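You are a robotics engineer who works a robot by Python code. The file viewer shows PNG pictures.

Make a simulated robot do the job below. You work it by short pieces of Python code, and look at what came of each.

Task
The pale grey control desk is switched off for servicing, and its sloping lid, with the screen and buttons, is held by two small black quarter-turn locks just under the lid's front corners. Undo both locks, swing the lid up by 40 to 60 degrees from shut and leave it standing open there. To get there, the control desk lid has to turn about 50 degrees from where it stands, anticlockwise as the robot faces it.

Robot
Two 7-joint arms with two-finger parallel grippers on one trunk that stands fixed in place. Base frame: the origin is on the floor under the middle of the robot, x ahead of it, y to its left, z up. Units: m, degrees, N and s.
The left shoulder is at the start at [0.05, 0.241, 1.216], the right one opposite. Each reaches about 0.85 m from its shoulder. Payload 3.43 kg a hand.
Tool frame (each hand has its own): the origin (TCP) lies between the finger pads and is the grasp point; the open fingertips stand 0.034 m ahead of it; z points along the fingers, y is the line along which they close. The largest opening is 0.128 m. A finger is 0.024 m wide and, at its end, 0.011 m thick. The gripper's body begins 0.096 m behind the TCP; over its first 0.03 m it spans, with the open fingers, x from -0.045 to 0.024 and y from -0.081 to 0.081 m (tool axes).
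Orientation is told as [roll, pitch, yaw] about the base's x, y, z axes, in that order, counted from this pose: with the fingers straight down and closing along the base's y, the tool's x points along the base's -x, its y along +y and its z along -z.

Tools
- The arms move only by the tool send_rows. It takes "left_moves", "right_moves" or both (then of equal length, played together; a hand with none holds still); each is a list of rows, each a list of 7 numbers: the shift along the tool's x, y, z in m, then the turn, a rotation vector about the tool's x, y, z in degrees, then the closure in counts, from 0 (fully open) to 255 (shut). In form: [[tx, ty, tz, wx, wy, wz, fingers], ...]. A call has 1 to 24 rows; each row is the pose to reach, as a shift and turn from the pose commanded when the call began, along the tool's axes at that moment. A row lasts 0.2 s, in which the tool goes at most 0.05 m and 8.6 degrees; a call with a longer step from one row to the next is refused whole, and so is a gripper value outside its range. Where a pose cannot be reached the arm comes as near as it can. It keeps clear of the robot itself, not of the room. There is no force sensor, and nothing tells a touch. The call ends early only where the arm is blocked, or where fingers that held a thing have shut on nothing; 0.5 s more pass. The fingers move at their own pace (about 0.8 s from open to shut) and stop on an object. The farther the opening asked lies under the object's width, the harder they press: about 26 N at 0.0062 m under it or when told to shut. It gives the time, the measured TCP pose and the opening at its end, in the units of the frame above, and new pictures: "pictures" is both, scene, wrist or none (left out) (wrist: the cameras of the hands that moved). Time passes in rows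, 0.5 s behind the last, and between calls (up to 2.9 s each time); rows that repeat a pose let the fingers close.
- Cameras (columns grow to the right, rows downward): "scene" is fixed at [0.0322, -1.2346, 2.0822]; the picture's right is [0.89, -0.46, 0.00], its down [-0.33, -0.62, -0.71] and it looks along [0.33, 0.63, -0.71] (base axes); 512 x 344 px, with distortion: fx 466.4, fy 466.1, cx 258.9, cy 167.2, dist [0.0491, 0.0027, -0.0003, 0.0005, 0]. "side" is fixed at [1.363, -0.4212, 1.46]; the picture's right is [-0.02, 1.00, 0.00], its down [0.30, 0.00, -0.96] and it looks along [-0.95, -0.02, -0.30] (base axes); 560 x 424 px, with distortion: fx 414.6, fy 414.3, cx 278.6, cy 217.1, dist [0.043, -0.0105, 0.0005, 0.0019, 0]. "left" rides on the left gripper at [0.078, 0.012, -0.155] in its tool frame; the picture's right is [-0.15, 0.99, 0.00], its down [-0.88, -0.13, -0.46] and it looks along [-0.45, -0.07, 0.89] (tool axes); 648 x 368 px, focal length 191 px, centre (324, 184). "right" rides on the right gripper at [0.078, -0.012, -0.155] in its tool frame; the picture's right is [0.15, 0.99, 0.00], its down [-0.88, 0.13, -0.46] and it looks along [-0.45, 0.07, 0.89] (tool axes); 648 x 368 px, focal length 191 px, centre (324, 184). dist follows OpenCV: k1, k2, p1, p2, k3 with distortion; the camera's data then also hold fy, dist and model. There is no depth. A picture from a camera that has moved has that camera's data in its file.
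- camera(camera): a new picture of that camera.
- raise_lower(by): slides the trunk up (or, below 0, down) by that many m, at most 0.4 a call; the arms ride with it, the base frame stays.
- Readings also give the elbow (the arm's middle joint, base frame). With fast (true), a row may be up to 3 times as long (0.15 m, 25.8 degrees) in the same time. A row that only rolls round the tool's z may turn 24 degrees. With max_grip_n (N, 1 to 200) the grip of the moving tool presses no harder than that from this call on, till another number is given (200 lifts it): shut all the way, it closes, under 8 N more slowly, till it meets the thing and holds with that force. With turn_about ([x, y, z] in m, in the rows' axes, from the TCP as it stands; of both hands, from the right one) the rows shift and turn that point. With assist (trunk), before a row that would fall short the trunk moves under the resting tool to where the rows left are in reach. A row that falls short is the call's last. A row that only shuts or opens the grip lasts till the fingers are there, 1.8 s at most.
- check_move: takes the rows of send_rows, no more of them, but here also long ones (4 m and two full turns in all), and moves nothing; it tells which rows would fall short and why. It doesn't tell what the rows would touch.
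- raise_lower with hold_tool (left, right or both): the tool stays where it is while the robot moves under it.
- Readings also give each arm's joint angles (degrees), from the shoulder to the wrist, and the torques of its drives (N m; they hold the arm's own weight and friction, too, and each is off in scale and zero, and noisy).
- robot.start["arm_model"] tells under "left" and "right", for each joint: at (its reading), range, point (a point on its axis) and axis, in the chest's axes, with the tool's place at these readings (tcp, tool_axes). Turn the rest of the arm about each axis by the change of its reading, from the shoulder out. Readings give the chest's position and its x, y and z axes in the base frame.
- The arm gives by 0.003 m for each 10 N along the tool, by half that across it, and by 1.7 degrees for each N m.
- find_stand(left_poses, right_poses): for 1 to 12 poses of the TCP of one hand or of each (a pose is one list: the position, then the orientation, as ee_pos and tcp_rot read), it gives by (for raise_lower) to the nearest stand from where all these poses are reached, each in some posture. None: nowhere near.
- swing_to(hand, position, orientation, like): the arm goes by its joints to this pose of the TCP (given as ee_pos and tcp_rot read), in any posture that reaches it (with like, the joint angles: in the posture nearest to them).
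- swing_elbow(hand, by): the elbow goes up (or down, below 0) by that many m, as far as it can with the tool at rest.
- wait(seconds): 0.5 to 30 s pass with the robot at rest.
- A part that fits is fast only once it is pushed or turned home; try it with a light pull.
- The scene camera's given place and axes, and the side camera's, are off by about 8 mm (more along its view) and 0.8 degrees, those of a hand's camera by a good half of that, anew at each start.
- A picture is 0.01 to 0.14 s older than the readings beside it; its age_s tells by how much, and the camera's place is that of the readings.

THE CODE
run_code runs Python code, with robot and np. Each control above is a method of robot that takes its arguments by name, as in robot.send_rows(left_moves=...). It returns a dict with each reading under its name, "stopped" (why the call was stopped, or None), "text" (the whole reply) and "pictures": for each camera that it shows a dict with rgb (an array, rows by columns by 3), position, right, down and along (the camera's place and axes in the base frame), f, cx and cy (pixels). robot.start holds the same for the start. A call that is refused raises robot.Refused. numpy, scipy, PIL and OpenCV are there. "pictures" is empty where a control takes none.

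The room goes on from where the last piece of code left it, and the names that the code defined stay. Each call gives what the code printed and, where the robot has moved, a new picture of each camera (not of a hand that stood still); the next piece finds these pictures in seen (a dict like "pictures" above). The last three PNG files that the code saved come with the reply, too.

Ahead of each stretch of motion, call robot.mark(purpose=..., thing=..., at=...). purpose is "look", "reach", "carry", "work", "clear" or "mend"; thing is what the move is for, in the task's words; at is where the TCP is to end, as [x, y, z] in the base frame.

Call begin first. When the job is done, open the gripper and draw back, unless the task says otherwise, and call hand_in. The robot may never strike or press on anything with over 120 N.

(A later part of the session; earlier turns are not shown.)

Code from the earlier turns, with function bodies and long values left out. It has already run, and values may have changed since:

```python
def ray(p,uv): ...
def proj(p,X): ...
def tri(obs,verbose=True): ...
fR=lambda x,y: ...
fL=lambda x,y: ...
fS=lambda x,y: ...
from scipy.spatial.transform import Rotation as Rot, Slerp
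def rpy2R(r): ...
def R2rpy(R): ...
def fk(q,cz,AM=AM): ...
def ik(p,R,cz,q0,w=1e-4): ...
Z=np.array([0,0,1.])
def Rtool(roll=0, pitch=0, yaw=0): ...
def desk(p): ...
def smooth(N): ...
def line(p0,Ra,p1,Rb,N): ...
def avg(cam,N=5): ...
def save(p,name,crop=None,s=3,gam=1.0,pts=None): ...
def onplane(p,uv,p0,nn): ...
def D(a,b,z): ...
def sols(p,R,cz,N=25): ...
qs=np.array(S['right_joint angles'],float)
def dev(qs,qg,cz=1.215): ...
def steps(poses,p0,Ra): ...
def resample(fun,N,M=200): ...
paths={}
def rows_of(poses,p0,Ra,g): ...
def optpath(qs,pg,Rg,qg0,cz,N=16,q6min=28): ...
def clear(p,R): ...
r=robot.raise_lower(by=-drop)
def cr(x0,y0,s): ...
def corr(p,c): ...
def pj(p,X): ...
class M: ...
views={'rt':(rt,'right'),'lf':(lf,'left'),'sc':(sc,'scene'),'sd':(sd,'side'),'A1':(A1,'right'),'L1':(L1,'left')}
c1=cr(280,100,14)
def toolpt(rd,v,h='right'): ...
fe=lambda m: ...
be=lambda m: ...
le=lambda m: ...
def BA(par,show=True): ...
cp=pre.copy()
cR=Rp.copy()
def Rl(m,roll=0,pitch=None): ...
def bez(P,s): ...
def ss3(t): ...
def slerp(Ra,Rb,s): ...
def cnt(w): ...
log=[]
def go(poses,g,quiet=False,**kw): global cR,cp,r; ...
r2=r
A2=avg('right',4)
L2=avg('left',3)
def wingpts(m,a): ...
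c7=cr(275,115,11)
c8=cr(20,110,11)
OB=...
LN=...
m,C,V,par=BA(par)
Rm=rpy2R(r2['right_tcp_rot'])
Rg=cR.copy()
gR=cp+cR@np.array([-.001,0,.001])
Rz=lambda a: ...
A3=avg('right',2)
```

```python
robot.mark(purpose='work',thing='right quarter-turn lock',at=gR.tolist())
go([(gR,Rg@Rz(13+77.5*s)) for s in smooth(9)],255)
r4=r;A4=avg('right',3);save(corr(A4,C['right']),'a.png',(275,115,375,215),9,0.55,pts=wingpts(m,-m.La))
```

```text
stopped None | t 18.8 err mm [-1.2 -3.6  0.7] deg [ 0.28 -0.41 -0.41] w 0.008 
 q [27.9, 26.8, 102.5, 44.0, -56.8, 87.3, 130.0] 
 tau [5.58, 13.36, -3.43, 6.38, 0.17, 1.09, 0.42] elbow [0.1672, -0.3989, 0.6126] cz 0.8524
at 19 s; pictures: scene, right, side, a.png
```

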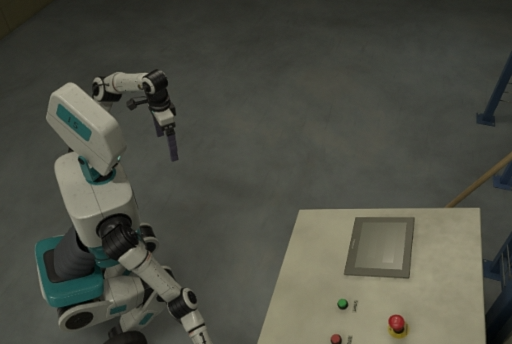

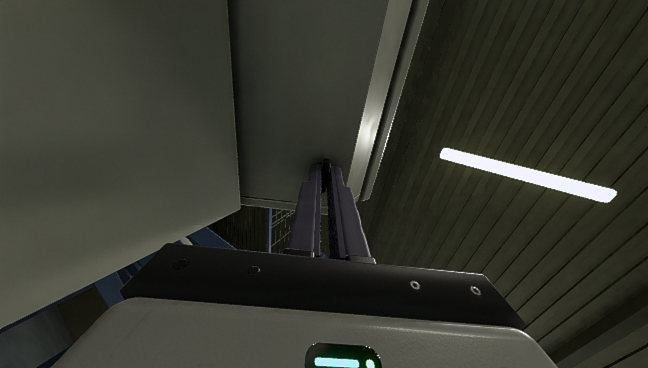

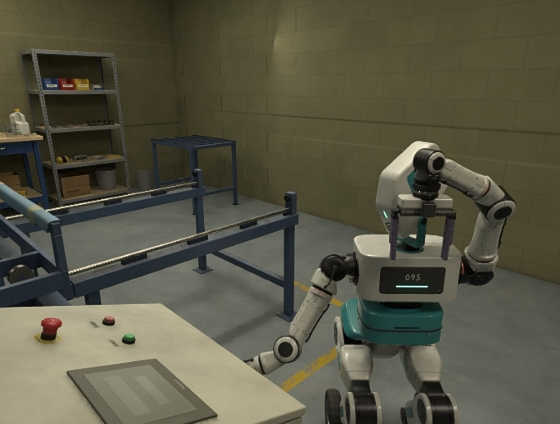

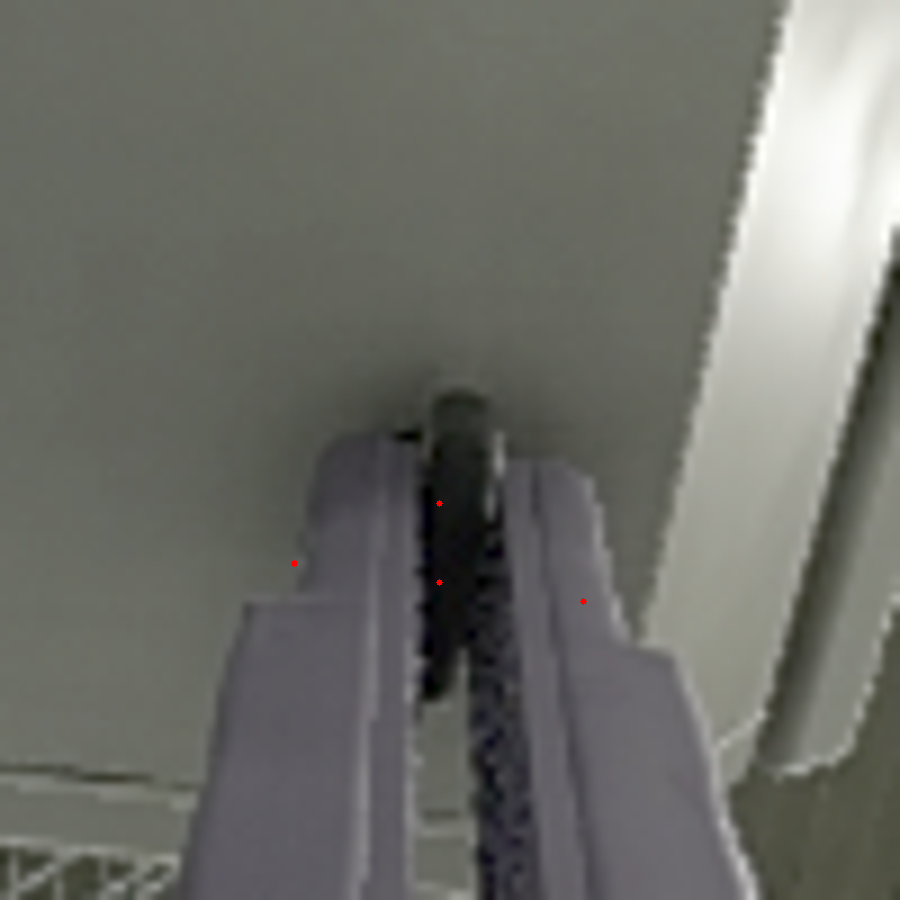

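```python
A4c=corr(A4,C['right'])
pts=[f(a) for a in(-m.Wl,-.2,-.1) for f in(lambda a:m.lid(a,0),lambda a:m.lid(a,0,-m.t),lambda a:m.und(a,0),lambda a:m.P(a,m.bf,m.zl-.018))]
save(A4c,'a.png',(320,100,410,215),10,0.6,pts=pts)
off=np.array(r4['right_ee_pos'])-cp;print(off,[ (np.array(a['right_ee_pos'])-b).round(4) for a,b,c in log])
gL=m.und(m.La,m.sl,.0425)
def spline(keys,N):
    from scipy.interpolate import PchipInterpolator
    k=np.array(keys,float);f=PchipInterpolator(k[:,0],k[:,1:]);return f(smooth(N))
def toL(N): 
    return [(m.und(a,l,h),Rl(m,ro)) for a,l,h,ro in spline([[0,-m.La,m.sl,.0425,90],[.1,-m.La+.025,m.sl,.06,90],[.5,0,-.02,.07,42],[.85,m.La-.012,-.012,.062,0],[.92,m.La,.006,.052,0],[1,m.La,m.sl,.0425,0]],N)]
H=m.lid(0,m.Ll,-m.t)
def lidpt(ang,a,l,h): 
    return H+Rot.from_rotvec(m.u*np.radians(ang)).as_matrix()@(m.lid(a,l,h)-H)
print(m.loc(lidpt(50,0,0,0)))
for sg in(1,-1):
  for a in(0.0,.08,.16):
    pp=toL(10)+[(gL,Rl(m,sg*45)),(gL,Rl(m,sg*90)),(m.und(m.La-.04,m.sl-.005,.055),Rl(m,sg*90)),(m.P((m.La+a)/2,.05,.75),Rl(m,sg*90,30)),(m.P(a,.04,.8),Rl(m,sg*90,0)),(m.P(a,.02,.8),Rl(m,sg*90,0))]+[(lidpt(t,a,-.01,0),Rl(m,sg*90,-t/5)) for t in(10,20,30,40,52)]+[(lidpt(50,a,-.1,-.04),Rl(m,sg*90,-10))]
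    print(sg,a,robot.check_move(right_moves=rows_of(pp,cp+off,cR,200))['text'])
```

```text
[ 0.0015848  -0.00326238 -0.00126228] [array([ 0.0023, -0.0013, -0.0006]), array([ 0.0019, -0.002 , -0.0008]), array([ 0.0017, -0.0021, -0.0008]), array([ 0.0016, -0.0033, -0.0013])]
[-2.21532536e-17 -5.49876847e-02  1.29310524e+00]
1 0.0 right hand would fall short: row 15, 16, 17, 18, 19, 20, 21, 22 (row 15: the arm would meet the robot's body; short by 0.119 m and 28.0 degrees; another posture of the arm reaches the last pose; with assist the robot looks for a place from which the rows are in reach)
1 0.08 right hand would fall short: row 15, 21 (row 15: the arm would meet the robot's body; short by 0.094 m and 30.0 degrees; another posture of the arm reaches the last pose; with assist the robot looks for a place from which the rows are in reach)
1 0.16 right hand would fall short: row 14, 21, 22 (row 14: the arm would meet the robot's body; short by 0.011 m and 4.0 degrees; another posture of the arm reaches the last pose; with assist the robot looks for a place from which the rows are in reach)
-1 0.0 right hand would fall short: row 14, 15, 16, 17, 18, 19, 20, 21, 22 (row 14: the arm would meet the robot's body; short by 0.027 m and 9.0 degrees; another posture of the arm reaches the last pose; with assist the robot looks for a place from which the rows are in reach)
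-1 0.08 right hand would fall short: row 14, 15, 16, 17, 18, 19, 20, 21, 22 (row 14: the arm would meet the robot's body; short by 0.032 m and 12.0 degrees; another posture of the arm reaches the last pose; with assist the robot looks for a place from which the rows are in reach)
-1 0.16 right hand would fall short: row 14, 15, 16, 17, 18, 19, 20, 21, 22 (row 14: the arm would meet the robot's body; short by 0.035 m and 17.0 degrees; another posture of the arm reaches the last pose; with assist the robot looks for a place from which the rows are in reach)
at 19 s; pictures: scene, side, a.png
```

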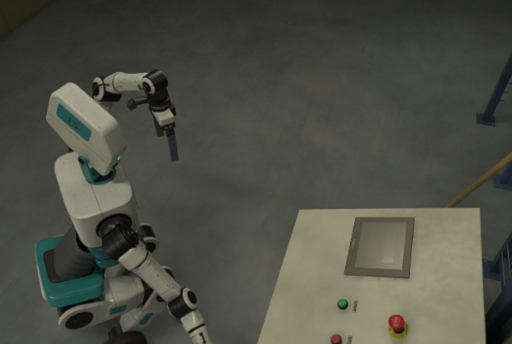

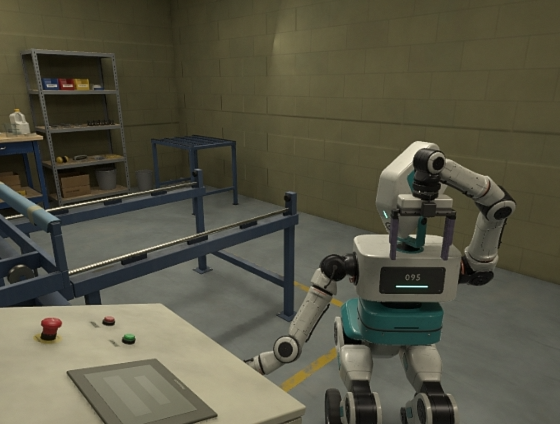

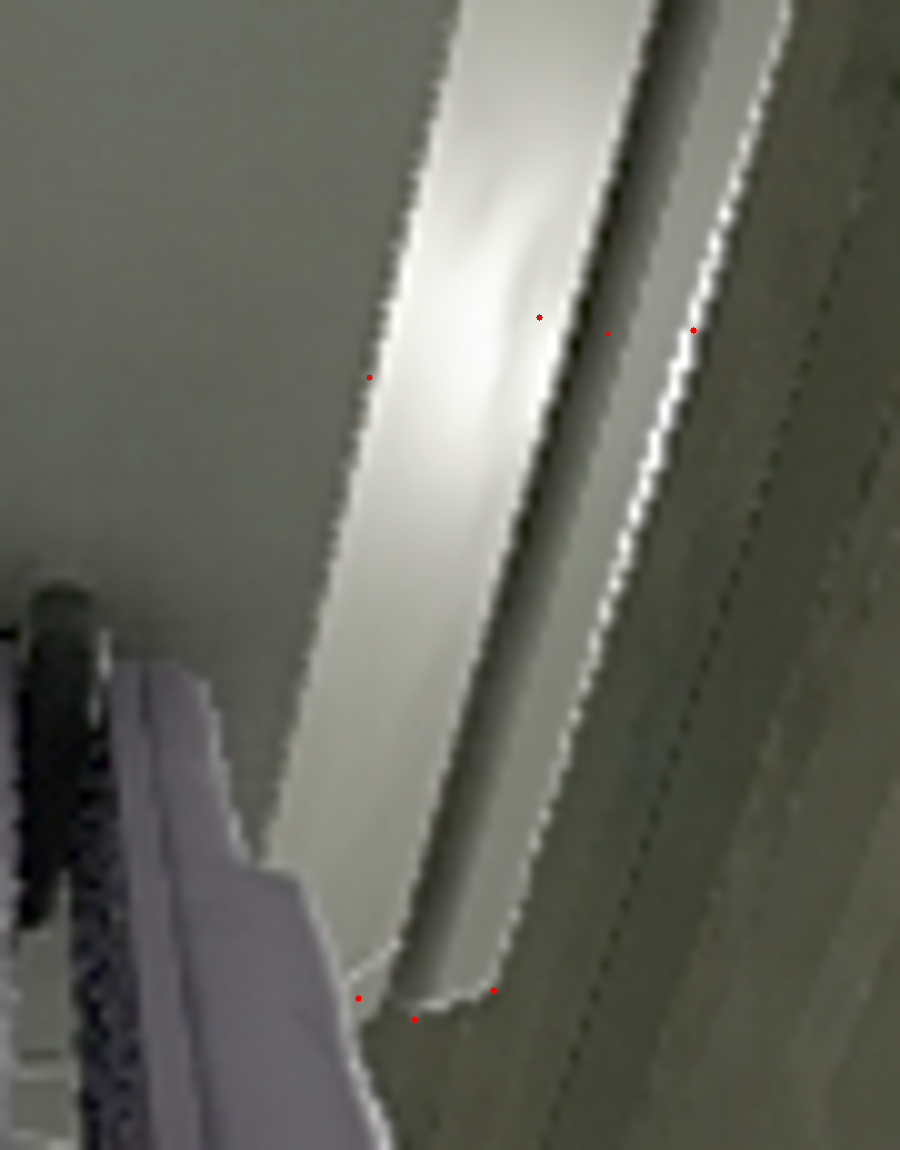

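```python
def jac(q,cz):
    P,R,_=fk(q,cz);J=np.zeros((6,7))
    for i in range(7):
        d=q.copy();d[i]+=.01;P2,R2,_=fk(d,cz);J[:,i]=np.r_[P2-P,Rot.from_matrix(R2@R.T).as_rotvec()]/.01
    return P,R,J
def emu(q,poses,cz,sub=4):
    q=np.array(q,float);out=[];P0_,R0_,_=fk(q,cz)
    for p,R in poses:
        for s in np.arange(1,sub+1)/sub:
            pt=P0_+(p-P0_)*s;Rt=slerp(R0_,R,s)
            for _ in range(2):
                P,RR,J=jac(q,cz);e=np.r_[pt-P,Rot.from_matrix(Rt@RR.T).as_rotvec()]
                q=q+J.T@np.linalg.solve(J@J.T+1e-8*np.eye(6),e)
        out.append(q.copy());P0_,R0_=p,R
    return np.array(out)
print(emu(qs,paths[0.06],1.2154,2)[-1].round(0))
def seq(sg,a,dz):
    d=dz*Z
    return toL(10)+[(gL,Rl(m,sg*90)),(m.und(m.La-.04,m.sl-.005,.055),Rl(m,sg*90)),(m.P((m.La+a)/2,.05,.75)-d/2,Rl(m,sg*90,30)),(m.P(a,.04,.8)-d,Rl(m,sg*90,0)),(m.P(a,.02,.8)-d,Rl(m,sg*90,0))]+[(lidpt(t,a,-.01,0)-d,Rl(m,sg*90,-t/5)) for t in(10,20,30,40,52)]+[(lidpt(50,a,-.1,-.04)-d,Rl(m,sg*90,-10))]
np.set_printoptions(suppress=True,linewidth=150)
print(emu(r4['right_joint angles'],seq(1,0,.2),.852).round(0))
for dz in(.11,.2,.3):
 for a in(-.1,0.0,.1,.2):
  print(dz,a,[robot.check_move(right_moves=rows_of(seq(sg,a,dz),cp+off,cR,200))['text'].replace('right hand would fall short: ','')[:85] for sg in(1,-1)])
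```

```text
[ 27.   8. 123.  80. -75.  89.  66.]
[[  28.   26.  103.   44.  -57.   88.  129.]
 [  28.   23.  102.   46.  -57.   89.  128.]
 [  32.   14.  102.   57.  -58.   88.  122.]
 [  39.    0.  102.   71.  -62.   88.  101.]
 [  46.  -10.  103.   76.  -66.   90.   74.]
 [  52.  -17.  103.   70.  -70.   93.   39.]
 [  55.  -18.  103.   54.  -74.   96.    4.]
 [  56.  -11.  102.   38.  -75.   97.  -10.]
 [  55.   -3.  101.   23.  -76.   97.  -16.]
 [  54.    3.  101.   10.  -77.   98.  -22.]
 [  53.    6.  100.    5.  -76.   99.   65.]
 [  48.   21.  100.  -21.  -77.  104.   55.]
 [  34.   48.  103.  -81.  -63.  102.   32.]
 [  23.   74.  107. -104.  -37.   86.   41.]
 [  25.   74.  108. -100.  -36.   82.   41.]
 [  32.   88.  114. -118.  -23.   80.   29.]
 [  42.   99.  126. -126.   -1.   74.   12.]
 [  53.   96.  146. -121.   24.   76.  -16.]
 [  73.   72.  158. -106.   24.   90.  -52.]
 [ 103.   54.  150.  -76.   15.   90.  -73.]
 [ 104.   55.  151.  -97.   17.  110.  -69.]]
0.11 -0.1 ['row 16, 17, 18, 19, 20, 21 (row 16: joint 1, 5 at its end (1 is at the shoulder); sho', 'row 17 (row 17: joint 5 at its end (1 is at the shoulder); short by 0.091 m and 3.0 d']
0.11 0.0 ['row 16, 17, 18, 19, 20, 21 (row 16: joint 5 at its end (1 is at the shoulder); short ', "row 13, 16, 17, 18, 19, 20, 21 (row 13: the arm would meet the robot's body; short by"]
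0.11 0.1 ["row 14 (row 14: the arm would meet the robot's body; short by 0.06 m and 26.0 degrees", "row 13, 16, 17, 18, 19, 20, 21 (row 13: the arm would meet the robot's body; short by"]
0.11 0.2 ["row 14 (row 14: the arm would meet the robot's body; short by 0.022 m and 30.0 degree", "row 13, 16, 17, 18, 19, 20, 21 (row 13: the arm would meet the robot's body; short by"]
0.2 -0.1 ['row 17, 18, 19, 20, 21 (row 17: joint 1, 5 at its end (1 is at the shoulder); short b', 'row 18 (row 18: joint 5 at its end (1 is at the shoulder); short by 0.101 m and 3.0 d']
0.2 0.0 ['row 17, 18, 19, 20, 21 (row 17: joint 5 at its end (1 is at the shoulder); short by 0', "row 13, 17, 18, 19, 20, 21 (row 13: the arm would meet the robot's body; short by 0.0"]
0.2 0.1 ["row 14 (row 14: the arm would meet the robot's body; short by 0.053 m and 18.0 degree", "row 13, 17, 18, 19, 20, 21 (row 13: the arm would meet the robot's body; short by 0.0"]
0.2 0.2 ["row 14 (row 14: the arm would meet the robot's body; short by 0.047 m and 26.0 degree", "row 13, 17, 18, 19, 20, 21 (row 13: the arm would meet the robot's body; short by 0.0"]
0.3 -0.1 ['row 18, 19, 20, 21 (row 18: joint 1, 5 at its end (1 is at the shoulder); short by 0.', 'row 18, 19 (row 18: joint 5 at its end (1 is at the shoulder); short by 0.029 m and 1']
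0.3 0.0 ['row 18, 19, 20, 21 (row 18: joint 5 at its end (1 is at the shoulder); short by 0.055', 'row 18, 19, 20, 21 (row 18: joint 5 at its end (1 is at the shoulder); short by 0.054']
0.3 0.1 ['every row is in reach', "row 14, 18, 19, 20, 21 (row 14: the arm would meet the robot's body; short by 0.009 m"]
0.3 0.2 ['every row is in reach', "row 13, 18, 19, 20, 21 (row 13: the arm would meet the robot's body; short by 0.023 m"]
at 19 s; pictures: scene, side
```

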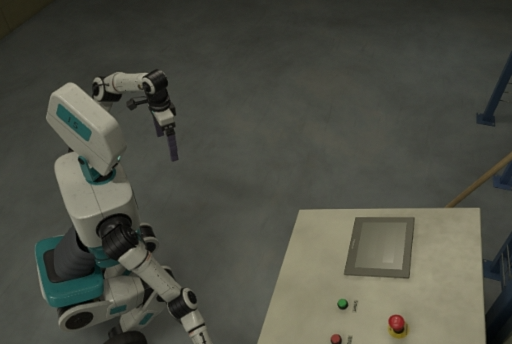

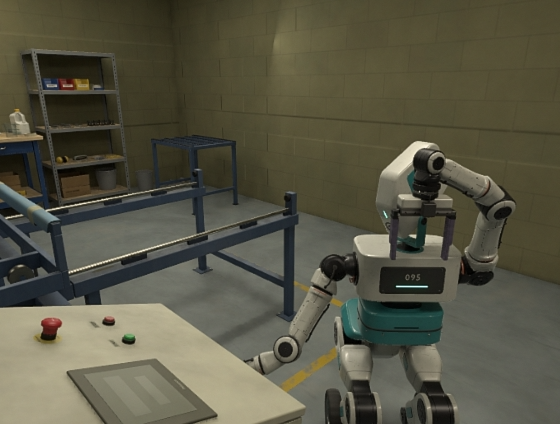

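```python
robot.mark(purpose='clear',thing='right quarter-turn lock',at=(cp-.02*Z).tolist())
go([(cp,cR)],cnt(.044))
r=robot.raise_lower(by=-0.02);print(r['text']);cp=cp-.02*Z
print(np.array(r['right_ee_pos'])-cp, Rot.from_matrix(cR.T@rpy2R(r['right_tcp_rot'])).as_rotvec(degrees=True))
r5=r;A5=avg('right',3);save(corr(A5,C['right']),'a.png',(285,115,395,215),10,0.55,pts=[m.und(-m.La+i*m.wl,m.sl,m.h1) for i in(-1,0,1)]+[m.und(-m.La,m.sl)])
```

```text
stopped None | t 19.5 err mm [-0.4 -1.5  0.4] deg [-0.11 -0.03 -0.17] w 0.0437 
 q [27.8, 26.9, 102.3, 43.7, -56.6, 87.8, 130.1] 
 tau [5.21, 14.45, -1.89, 6.2, 0.46, 0.28, 0.07] elbow [0.171, -0.3995, 0.6115] cz 0.8524
time: 20.4
left_ee_pos: [0.3017, -0.0428, 1.0126]
left_tcp_rot: [0.0, 0.0, 0.0]
left_gripper_width: 0.1281
left_joint angles: [153.7, -4.8, -99.5, 52.6, -28.0, 115.2, -113.3]
left_joint torques: [7.67, 6.98, 2.06, -3.76, -0.07, -0.11, 0.08]
left_elbow: [0.1895, 0.1953, 1.1067]
right_ee_pos: [0.2783, -0.7574, 0.6684]
right_tcp_rot: [148.5, 0.2, -134.7]
right_gripper_width: 0.0437
right_joint angles: [27.8, 26.8, 102.1, 44.1, -56.5, 87.6, 130.2]
right_joint torques: [5.08, 14.38, -1.95, 6.4, 0.52, 0.32, -0.03]
right_elbow: [0.171, -0.397, 0.5924]
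trunk travel left (down, up): [-0.002, 0.399]
chest position: [-0.0009, -0.0, 0.8301]
chest axes: [[1.0, 0.0, 0.0], [0.0, 1.0, 0.0], [0.0, 0.0, 1.0]]
[0.0018848  0.00033762 0.00003772] [-0.11405735 -0.03221554 -0.17110977]
at 20 s; pictures: scene, right, left, side, a.png
```

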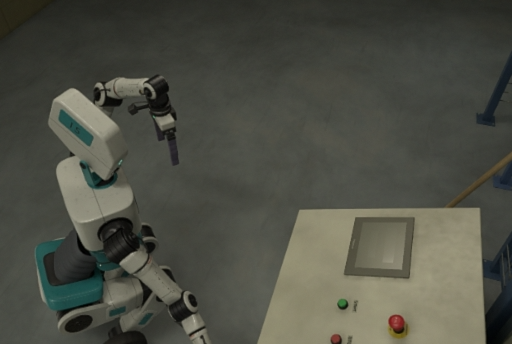

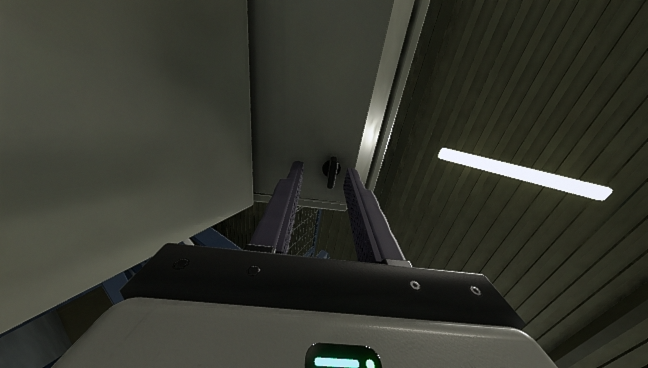

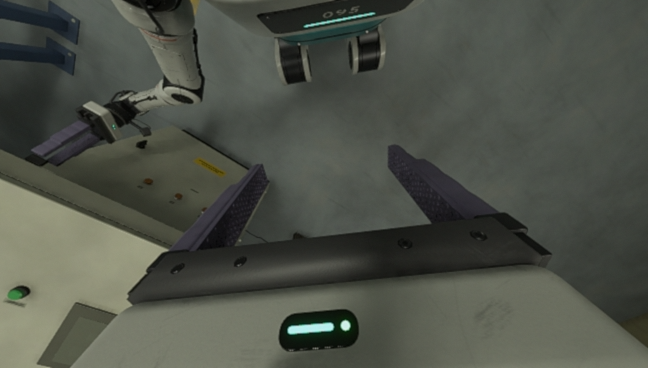

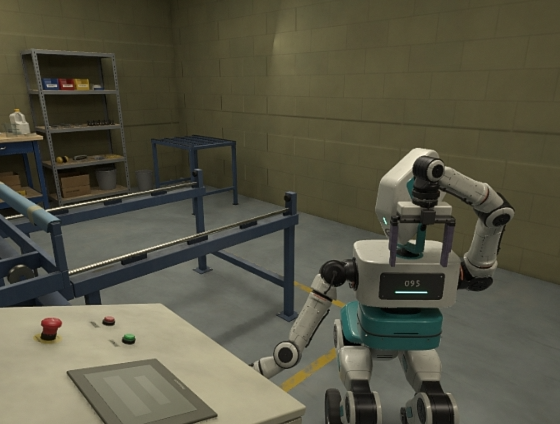

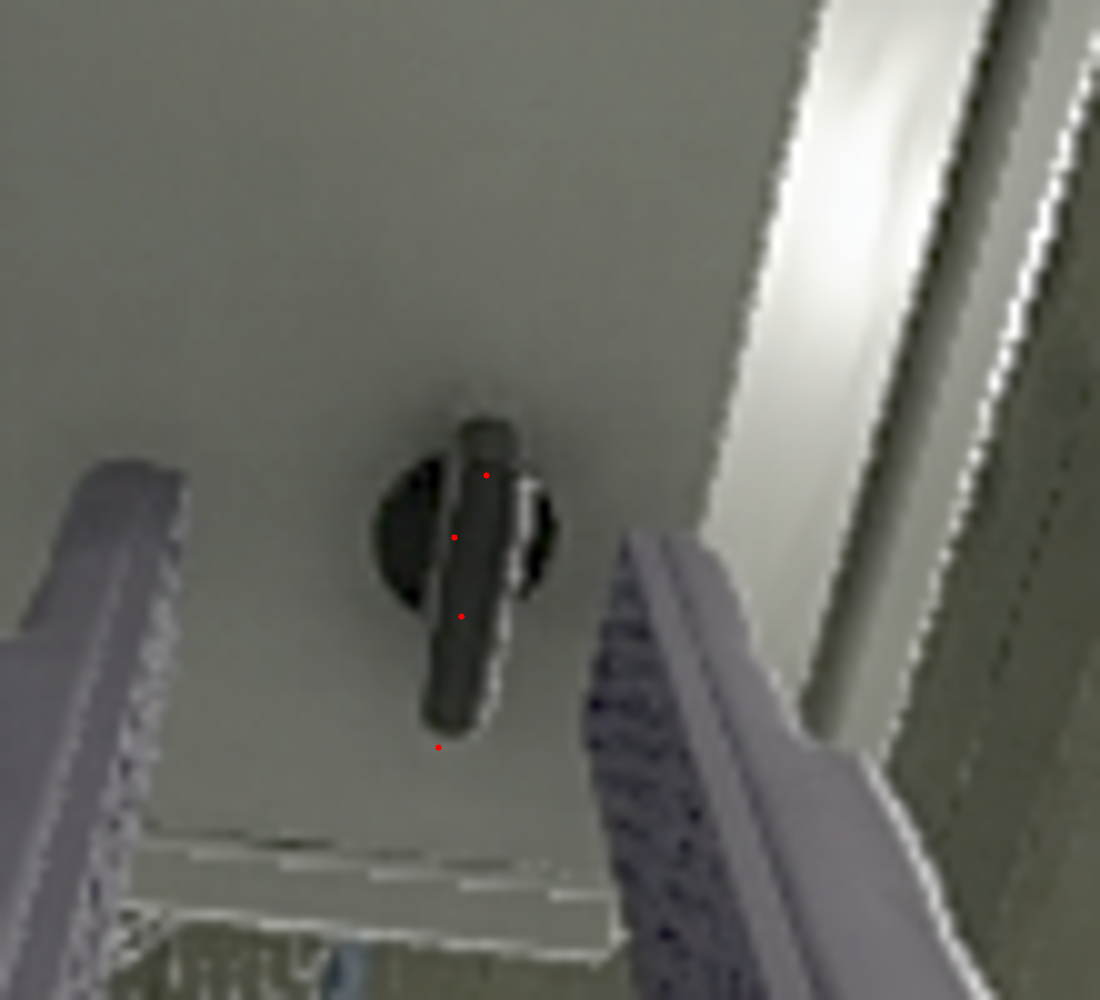

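```python
cp=cp+np.array([.0015,-.0008,-.0003])
gL=m.und(m.La,m.sl-.001,.0425)
ctrl=[cp,m.und(-m.La+.08,m.sl,.085),m.und(m.La-.02,-.005,.085),m.und(m.La,-.012,.08),gL]
def fun(s): return bez(ctrl,s),slerp(cR,Rl(m),ss3(s/.72))
ss=np.linspace(0,1,400);PP=np.array([fun(s)[0] for s in ss]);c=np.r_[0,np.cumsum(np.linalg.norm(np.diff(PP,axis=0),axis=1)+.0004)];c/=c[-1]
pp=[fun(np.interp(t,c,ss)) for t in smooth(17)]
for p,R in pp[-7:]: d=p-m.und(0,0);print(np.round([d@m.u,d@m.us,d@m.un],3))
print(steps(pp,cp,cR))
cks=[robot.check_move(right_moves=rows_of(pp+[(gL,Rl(m,sg*90))],cp,cR,200))['text'] for sg in(1,-1)];print(cks)
if all(x.startswith('every') for x in cks) and steps(pp,cp,cR)[0]<.05 and steps(pp,cp,cR)[1]<8.6:
    robot.mark(purpose='reach',thing='left quarter-turn lock',at=gL.tolist())
    go(pp,cnt(.03))
    r6=r;A6=avg('right',4);save(corr(A6,C['right']),'a.png',(275,115,395,225),10,0.55,pts=wingpts(m,m.La))
```

```text
[0.124 0.005 0.079]
[0.161 0.003 0.077]
[0.196 0.002 0.073]
[0.225 0.006 0.066]
[0.239 0.015 0.055]
[0.241 0.024 0.046]
[0.241 0.027 0.043]
(np.float64(0.039872728669289106), np.float64(9.734612780764254))
['every row is in reach', 'every row is in reach']
at 20 s; pictures: scene, side
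```

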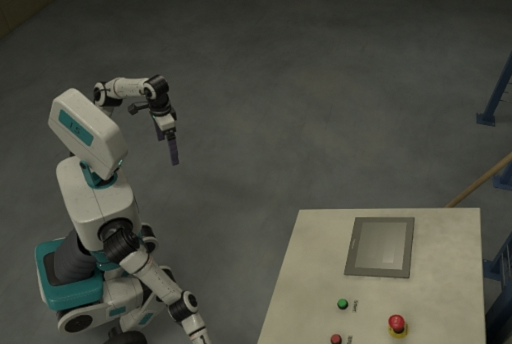

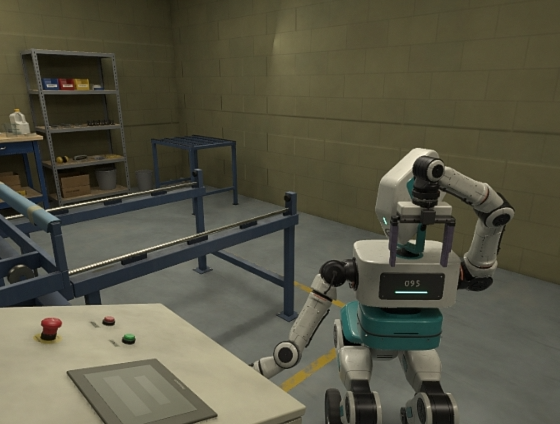

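```python
ctrl[3]=m.und(m.La+.003,-.015,.086)
PP=np.array([fun(s)[0] for s in ss]);c=np.r_[0,np.cumsum(np.linalg.norm(np.diff(PP,axis=0),axis=1)+.0005)];c/=c[-1]
pp=[fun(np.interp(t,c,ss)) for t in smooth(20)]
st=steps(pp,cp,cR);ck=robot.check_move(right_moves=rows_of(pp,cp,cR,200))['text'];print(st,ck)
if ck.startswith('every') and st[0]<.05 and st[1]<8.6:
    robot.mark(purpose='reach',thing='left quarter-turn lock',at=gL.tolist())
    go(pp,[cnt(.044)]*5+[cnt(.03)]*15)
    r6=r;A6=avg('right',4);save(corr(A6,C['right']),'a.png',(275,115,395,225),10,0.55,pts=wingpts(m,m.La))
```

```text
(np.float64(0.03359471810828996), np.float64(8.15693034186478)) every row is in reach
stopped None | t 24.8 err mm [-0.  -0.5  0.9] deg [ 0.08 -0.16 -0.12] w 0.0304 
 q [56.5, -6.9, 97.5, 31.6, -72.6, 93.4, -12.6] 
 tau [13.52, 0.7, -2.7, 1.43, -0.1, 0.28, 0.07] elbow [0.3071, -0.2262, 0.6584] cz 0.8303
at 25 s; pictures: scene, right, side, a.png
```

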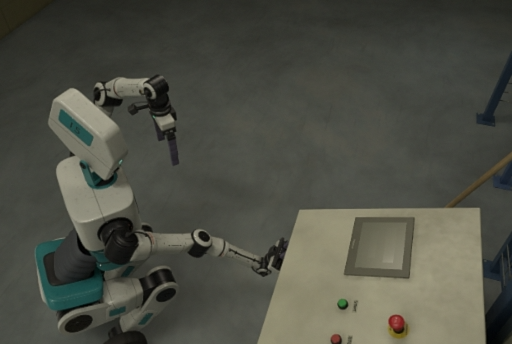

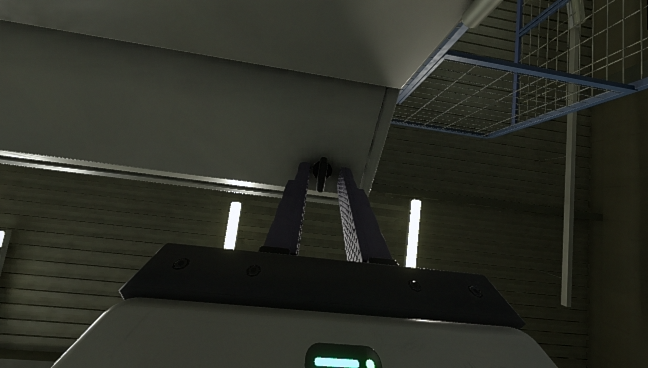

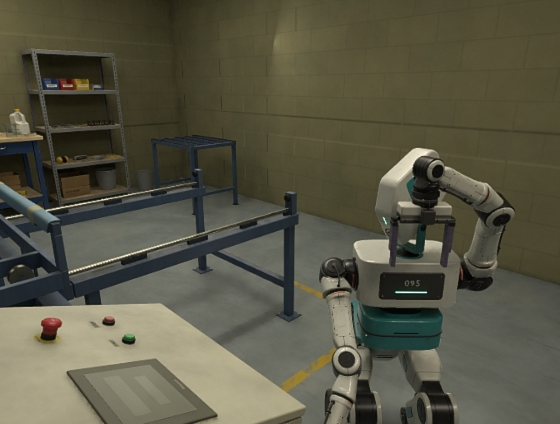

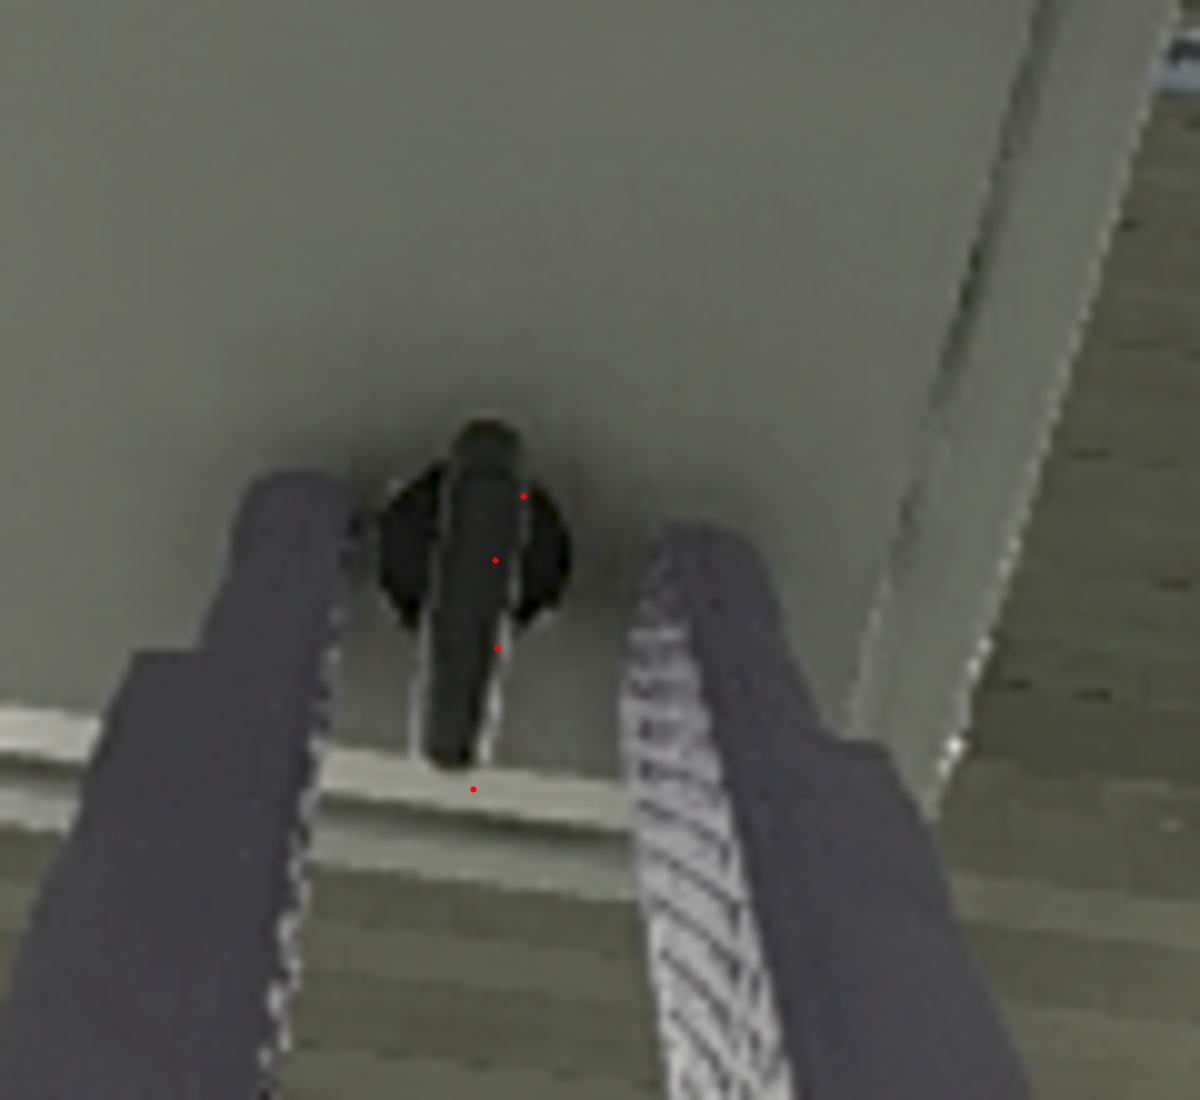

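```python
Rg=cR.copy();gL=cp+cR@np.array([.0018,-.0026,.0005])
robot.mark(purpose='work',thing='left quarter-turn lock',at=gL.tolist())
go([(gL,Rg),(gL,Rg),(gL,Rg@Rz(3)),(gL,Rg@Rz(7))],[cnt(.024),255,255,255],max_grip_n=18)
A3=avg('right',2);save(corr(A3,C['right']),'a.png',(275,115,375,215),9,0.55,pts=wingpts(m,m.La))
```

```text
stopped None | t 27.0 err mm [-0.9 -0.1 -0.5] deg [ 0.07 -0.16 -0.88] w 0.0105 
 q [57.4, -6.3, 100.8, 31.3, -75.7, 94.3, -6.0] 
 tau [13.53, -0.72, -4.01, -0.92, -0.61, 0.29, 0.67] elbow [0.3083, -0.2271, 0.6577] cz 0.8298
at 27 s; pictures: scene, right, side, a.png
```

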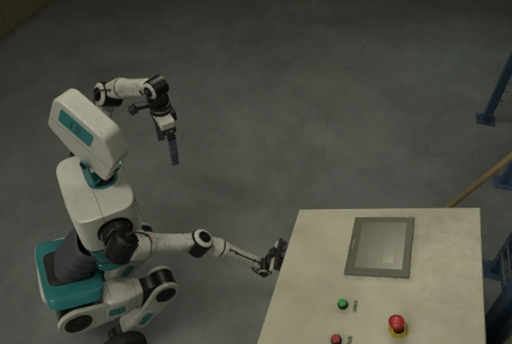

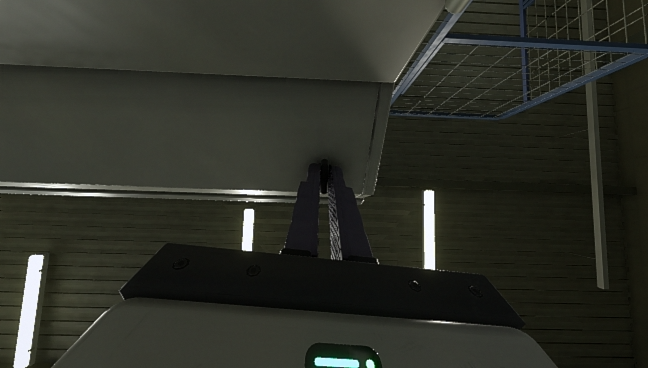

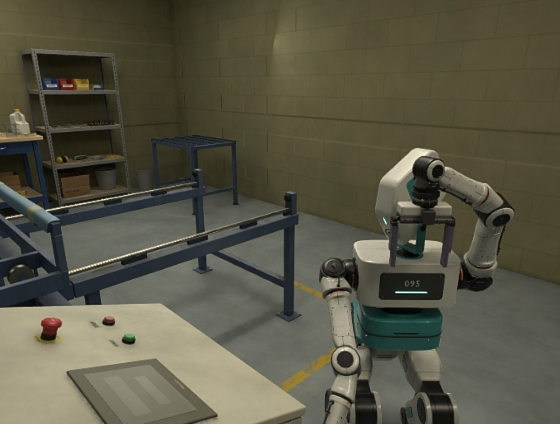

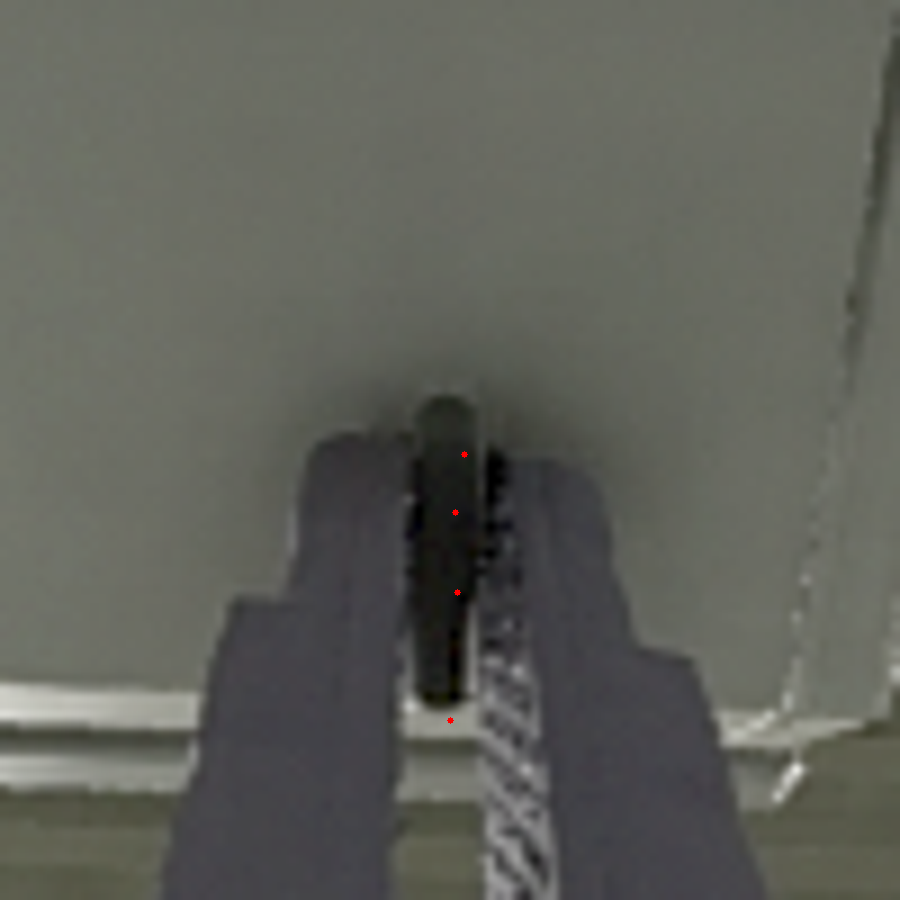

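```python
robot.mark(purpose='work',thing='left quarter-turn lock',at=gL.tolist())
go([(gL,Rg@Rz(7-97.5*s)) for s in smooth(11)],255)
r7=r;A7=avg('right',4)
pts=[f(a) for a in(m.Wl,.2,.1) for f in(lambda a:m.lid(a,0),lambda a:m.lid(a,0,-m.t),lambda a:m.und(a,0),lambda a:m.P(a,m.bf,m.zl-.018))]
save(corr(A7,C['right']),'a.png',(255,100,365,215),10,0.6,pts=pts)
```

```text
stopped None | t 29.4 err mm [-0.2 -0.5  0. ] deg [-0.14  0.08  0.38] w 0.0081 
 q [57.7, -6.7, 101.9, 32.0, -76.7, 94.1, -101.9] 
 tau [14.24, 1.97, -3.7, 0.15, -0.41, 0.19, -0.32] elbow [0.3081, -0.2244, 0.6604] cz 0.83
at 29 s; pictures: scene, right, side, a.png
```

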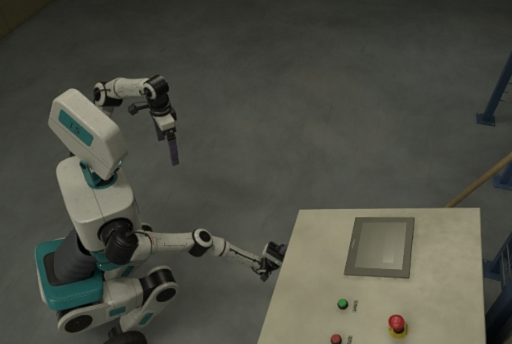

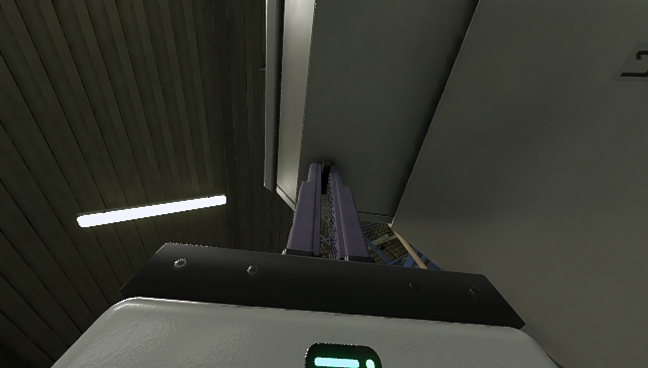

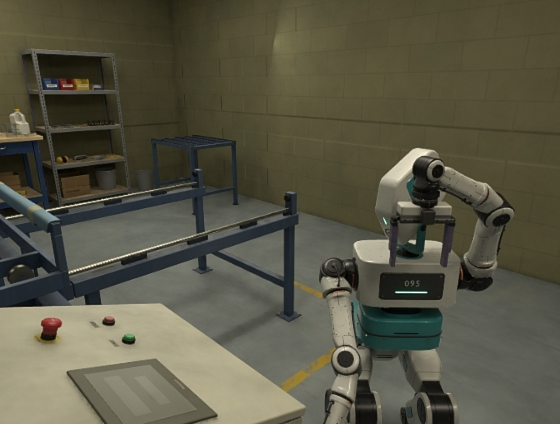

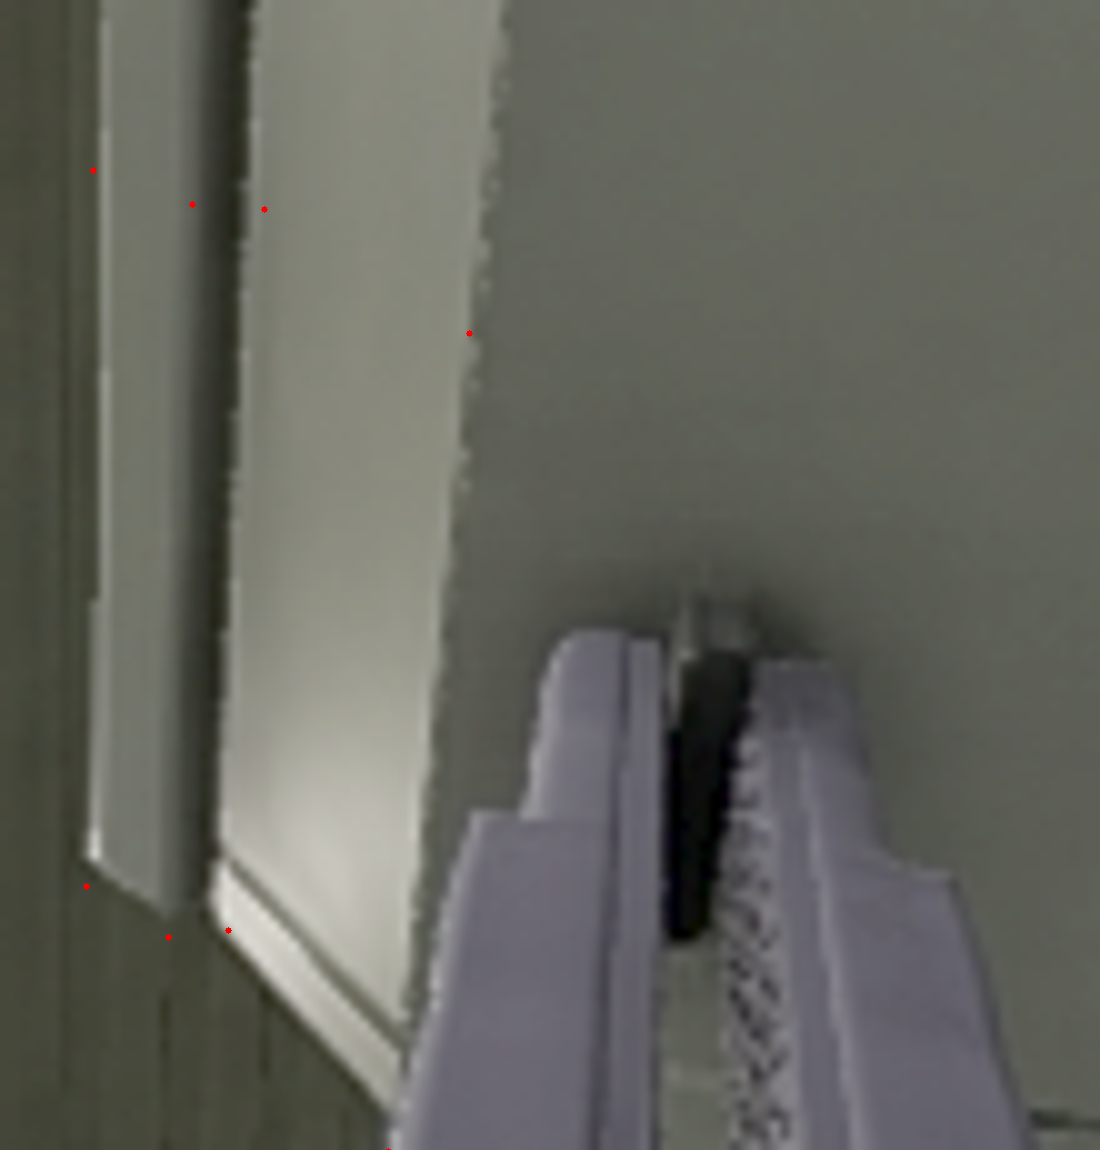

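```python
views.update(A4=(A4,'right'),A5=(A5,'right'),A6=(A6,'right'),A7=(A7,'right'))
d7=cr(255,100,10);d4=cr(320,100,10);d6=cr(275,115,10);d5=cr(285,115,10);ds=cr(250,384,16)
par.update(bt=-.014,zt=.792,bl=-.0065,zb=.795)
ft=lambda m:(m.P(-.3,m.bt,m.zt),m.P(.3,m.bt,m.zt));le2=lambda m:(m.P(-.3,m.bl,m.zb),m.P(.3,m.bl,m.zb))
LN=[(v,le2 if f is le else f,uv,s) for v,f,uv,s in LN]
OB+=[('A7',lambda m:m.lid(m.Wl,0),d7(86,862),.6),('A7',lambda m:m.P(m.Wl,m.bl,m.zb),d7(170,917),.5),('A7',lambda m:m.P(m.Wb,m.bt,m.zt),d7(211,912),.5),
('A4',lambda m:m.lid(-m.Wl,0),d4(497,988),.6),('A4',lambda m:m.P(-m.Wl,m.bl,m.zb),d4(420,1014),.6),
('A6',lambda m:m.und(m.La,m.sl,.002),d6(475,550),.5),('A5',lambda m:m.und(-m.La,m.sl,.002),d5(465,535),.5),
('sd',lambda m:m.P(m.Wb,m.bt,m.zt),ds(832,535),.8),('sd',lambda m:m.P(m.Wl,m.bl,m.zb),ds(870,492),.6)]
LN+=[('A7',ft,d7(250,100),.5),('A7',le2,d7(198,100),.5),('A7',fe,d7(99,100),.5),('A7',be,d7(495,100),.5),('A4',ft,d4(573,330),.5),('A4',le2,d4(622,330),.5),('A4',fe,d4(699,330),.5),('A4',be,d4(372,378),.5),
('A6',be,d6(550,773),.5),('A6',ft,d6(550,820),.5),('A6',fe,d6(550,893),.5),('A1',ft,c1(500,905),.5),('A2',ft,c7(620,915),.5)]
m,C,V,par=BA(par,False);print({k:round(v,4) for k,v in par.items()},np.degrees([m.th,m.ph,m.yaw]))
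print({k:np.r_[v[:3]*1e3,np.degrees(v[3:])].round(2).tolist() for k,v in C.items()})
H=m.lid(0,m.Ll,-m.t)
for dz in(.15,.22):
  for a in(0,.06):
    q=np.array([-10,10,20,115,-60,-25,-30.]);print(dz,a)
    for p,R in [(m.P(a,.06,.8),Rl(m,-90,0)),(m.P(a,.02,.8),Rl(m,-90,0))]+[(lidpt(t,a,-.01,0),Rl(m,-90,-t/5)) for t in(15,30,50)]:
        q,e=ik(p,R,.83+dz,q);print('  ',q.round(0),round(e,4),fk(q,.83+dz)[2][3].round(2))
```

```text
{'ox': np.float64(0.4365), 'oy': np.float64(-0.5769), 'yaw': np.float64(0.7838), 'Wl': np.float64(0.3006), 'zl': np.float64(0.8136), 'th': np.float64(0.3532), 'Ll': np.float64(0.5716), 't': np.float64(0.0174), 'Wb': np.float64(0.2992), 'bf': np.float64(-0.0153), 'zf': np.float64(0.7399), 'ph': np.float64(0.5511), 'La': np.float64(0.2402), 'sl': np.float64(0.0278), 'wl': np.float64(0.0163), 'h0': np.float64(0.0059), 'h1': np.float64(0.0223), 'wt': np.float64(0.0028), 'bt': np.float64(-0.0113), 'zt': np.float64(0.794), 'bl': np.float64(-0.0067), 'zb': np.float64(0.7975)} [20.23910434 31.57445401 44.90833316]
{'right': [-0.65, -7.11, 1.48, -0.15, 0.47, 0.04], 'left': [0.08, 3.87, 4.97, -0.46, -0.07, -0.01], 'scene': [-0.78, -3.86, -3.77, -0.26, 0.15, 0.56], 'side': [1.71, 3.75, 2.48, -0.49, 0.59, 0.0]}
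0.15 0
   [-23.  13.  24. 133. -39. -42. -37.] 0.0 [-0.05 -0.32  0.7 ]
   [-18.  18.  25. 126. -36. -42. -37.] 0.0 [-0.02 -0.34  0.7 ]
   [ -3.  39.  30. 141.  -7. -79. -53.] 0.0 [ 0.06 -0.44  0.74]
   [  40.   59.   15.  130.   13. -103.  -60.] 0.0 [ 0.16 -0.51  0.87]
   [ 101.   43.  -13.   82.    1. -100.  -84.] 0.0 [ 0.27 -0.45  1.04]
0.15 0.06
   [-13.   7.  15. 130. -47. -45. -42.] 0.0 [-0.   -0.28  0.68]
   [ -8.  11.  17. 123. -43. -44. -42.] 0.0 [ 0.03 -0.31  0.68]
   [ 14.  24.  16. 138. -21. -80. -66.] 0.0 [ 0.14 -0.37  0.71]
   [  54.   31.    8.  127.  -14. -105.  -81.] 0.0 [ 0.28 -0.4   0.84]
   [ 99.  28.  -4.  80. -17. -97. -90.] 0.0 [ 0.32 -0.38  1.04]
0.22 0
   [-22.   3.  25. 122. -55. -28. -26.] 0.0 [-0.05 -0.26  0.76]
   [-17.   8.  25. 116. -51. -29. -27.] 0.0 [-0.02 -0.29  0.75]
   [-13.  29.  28. 139. -17. -65. -48.] 0.0 [ 0.01 -0.4   0.79]
   [ 17.  54.  26. 136.   8. -95. -55.] 0.0 [ 0.12 -0.5   0.89]
   [  83.   48.   -4.   96.    4. -101.  -80.] 0.0 [ 0.26 -0.47  1.04]
0.22 0.06
   [-15.  -2.  18. 119. -62. -31. -28.] 0.0 [-0.01 -0.24  0.75]
   [-10.   3.  19. 113. -58. -32. -29.] 0.0 [ 0.02 -0.27  0.74]
   [  1.  18.  16. 136. -28. -67. -58.] 0.0 [ 0.07 -0.34  0.76]
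   [ 37.  29.  13. 133. -15. -97. -75.] 0.0 [ 0.23 -0.4   0.85]
   [ 84.  30.   1.  94. -14. -99. -88.] 0.0 [ 0.32 -0.4   1.04]
at 29 s; pictures: none, as the robot has not moved
```

```python
qn=np.array(r7['right_joint angles'],float)
pret=cp+.035*m.un-.012*m.u
qret,_=ik(pret,cR,.83,qn);print(qret.round(0))
def transit(dz,a,qlike,N):
    pg=m.P(a,.055,.813-dz);Rgo=Rl(m,-90,0)
    qg,e=ik(pg,Rgo,.83,np.array(qlike,float))
    p0,R0_,_=fk(qn,.83);dp=cp-p0;dR=Rot.from_matrix(cR@R0_.T).as_rotvec()
    def fun(s):
        p,R,_=fk(qn+(qg-qn)*s,.83)
        return p+dp*(1-s),Rot.from_rotvec(dR*(1-s)).as_matrix()@R
    return fun,qg
fun,qg=transit(.2,.08,[-8,6,12,115,-62,-38,-35],12)
for s in np.linspace(0,1,13):
    p,R=fun(s);print(m.loc(p).round(3),np.round([R[:,2]@m.u,R[:,2]@m.n,R[2,2]],2),(qn+(qg-qn)*s).round(0))
def liftseq(a,dz): 
    d=dz*Z
    return [(m.P(a,.02,.813)-d,Rl(m,-90,0))]+[(lidpt(t,a,-.01,0)-d,Rl(m,-90,-t/5)) for t in(10,20,30,40,52)]+[(lidpt(50,a,-.08,-.02)-d,Rl(m,-90,-10))]
for dz in(.15,.2,.25):
  for a in(0.03,.08,.12):
    fun,qg=transit(dz,a,[-8,6,12,115,-62,-38,-35],12)
    print(dz,a,qg.round(0),robot.check_move(right_moves=rows_of([fun(s) for s in smooth(16)]+liftseq(a,dz),cp,cR,170))['text'][:170])
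```

```text
[  54.   -7.  103.   31.  -76.   98. -101.]
[ 0.24  -0.017  0.688] [ 0.   -0.52  0.85] [  58.   -7.  102.   32.  -77.   94. -102.]
[ 0.211 -0.048  0.644] [ 0.14 -0.64  0.76] [ 52.  -6.  94.  40. -75.  83. -96.]
[ 0.175 -0.074  0.61 ] [ 0.22 -0.74  0.64] [ 46.  -5.  87.  47. -73.  72. -91.]
[ 0.136 -0.092  0.588] [ 0.25 -0.81  0.52] [ 40.  -4.  80.  55. -72.  60. -85.]
[ 0.099 -0.103  0.579] [ 0.25 -0.87  0.42] [ 35.  -3.  72.  62. -70.  49. -79.]
[ 0.07  -0.108  0.581] [ 0.22 -0.91  0.34] [ 29.  -3.  65.  70. -68.  38. -74.]
[ 0.05  -0.106  0.591] [ 0.17 -0.94  0.29] [ 23.  -2.  57.  77. -67.  27. -68.]
[ 0.04  -0.096  0.604] [ 0.13 -0.96  0.25] [ 17.  -1.  50.  85. -65.  16. -62.]
[ 0.04  -0.079  0.616] [ 0.09 -0.97  0.22] [ 11.  -0.  43.  92. -63.   4. -57.]
[ 0.047 -0.055  0.624] [ 0.06 -0.98  0.19] [  6.   1.  35. 100. -62.  -7. -51.]
[ 0.058 -0.025  0.627] [ 0.03 -0.99  0.15] [ -0.   2.  28. 107. -60. -18. -45.]
[0.07  0.012 0.623] [ 0.01 -1.    0.09] [ -6.   2.  20. 115. -58. -29. -40.]
[0.08  0.055 0.613] [-0. -1.  0.] [-12.   3.  13. 122. -57. -40. -34.]
0.15 0.03 [-17.  13.  19. 132. -40. -47. -41.] every row is in reach
0.15 0.08 [ -9.   8.  12. 129. -47. -49. -44.] right hand would fall short: row 15, 16, 18, 19, 20, 21, 22, 23 (row 15: the arm would meet the robot's body; short by 0.021 m and 4.0 degrees; another posture of the arm
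0.15 0.12 [ -3.   3.   8. 125. -53. -49. -45.] right hand would fall short: row 14, 15, 16, 17, 18, 19, 20, 21, 22, 23 (row 14: the arm would meet the robot's body; short by 0.021 m and 4.0 degrees; another posture of
0.2 0.03 [-19.   7.  19. 125. -50. -38. -33.] right hand would fall short: row 19, 20, 21, 22, 23 (row 19: the arm would meet the robot's body; short by 0.09 m and 1.0 degrees; another posture of the arm reaches the 
0.2 0.08 [-12.   3.  13. 122. -57. -40. -34.] right hand would fall short: row 15, 16, 18, 19, 20, 21, 22, 23 (row 15: the arm would meet the robot's body; short by 0.01 m and 2.0 degrees; another posture of the arm 
0.2 0.12 [ -7.   5.   6. 119. -62. -46. -31.] right hand would fall short: row 14, 15, 16, 17, 18, 19, 20, 21, 22, 23 (row 14: the arm would meet the robot's body; short by 0.015 m and 3.0 degrees; another posture of
0.25 0.03 [-19.   2.  20. 117. -64. -29. -21.] right hand would fall short: row 19, 20, 21, 22, 23 (row 19: the arm would meet the robot's body; short by 0.036 m and 1.0 degrees; another posture of the arm reaches the
0.25 0.08 [-13.   1.  14. 114. -69. -34. -20.] right hand would fall short: row 15, 16, 18, 19, 20, 21, 22, 23 (row 15: the arm would meet the robot's body; short by 0.006 m and 1.0 degrees; another posture of the arm
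0.25 0.12 [ -9.  -0.   9. 111. -74. -38. -20.] right hand would fall short: row 14, 15, 16, 17, 18, 19, 20, 21, 22, 23 (row 14: the arm would meet the robot's body; short by 0.008 m and 1.0 degrees; another posture of
at 29 s; pictures: scene, side
```

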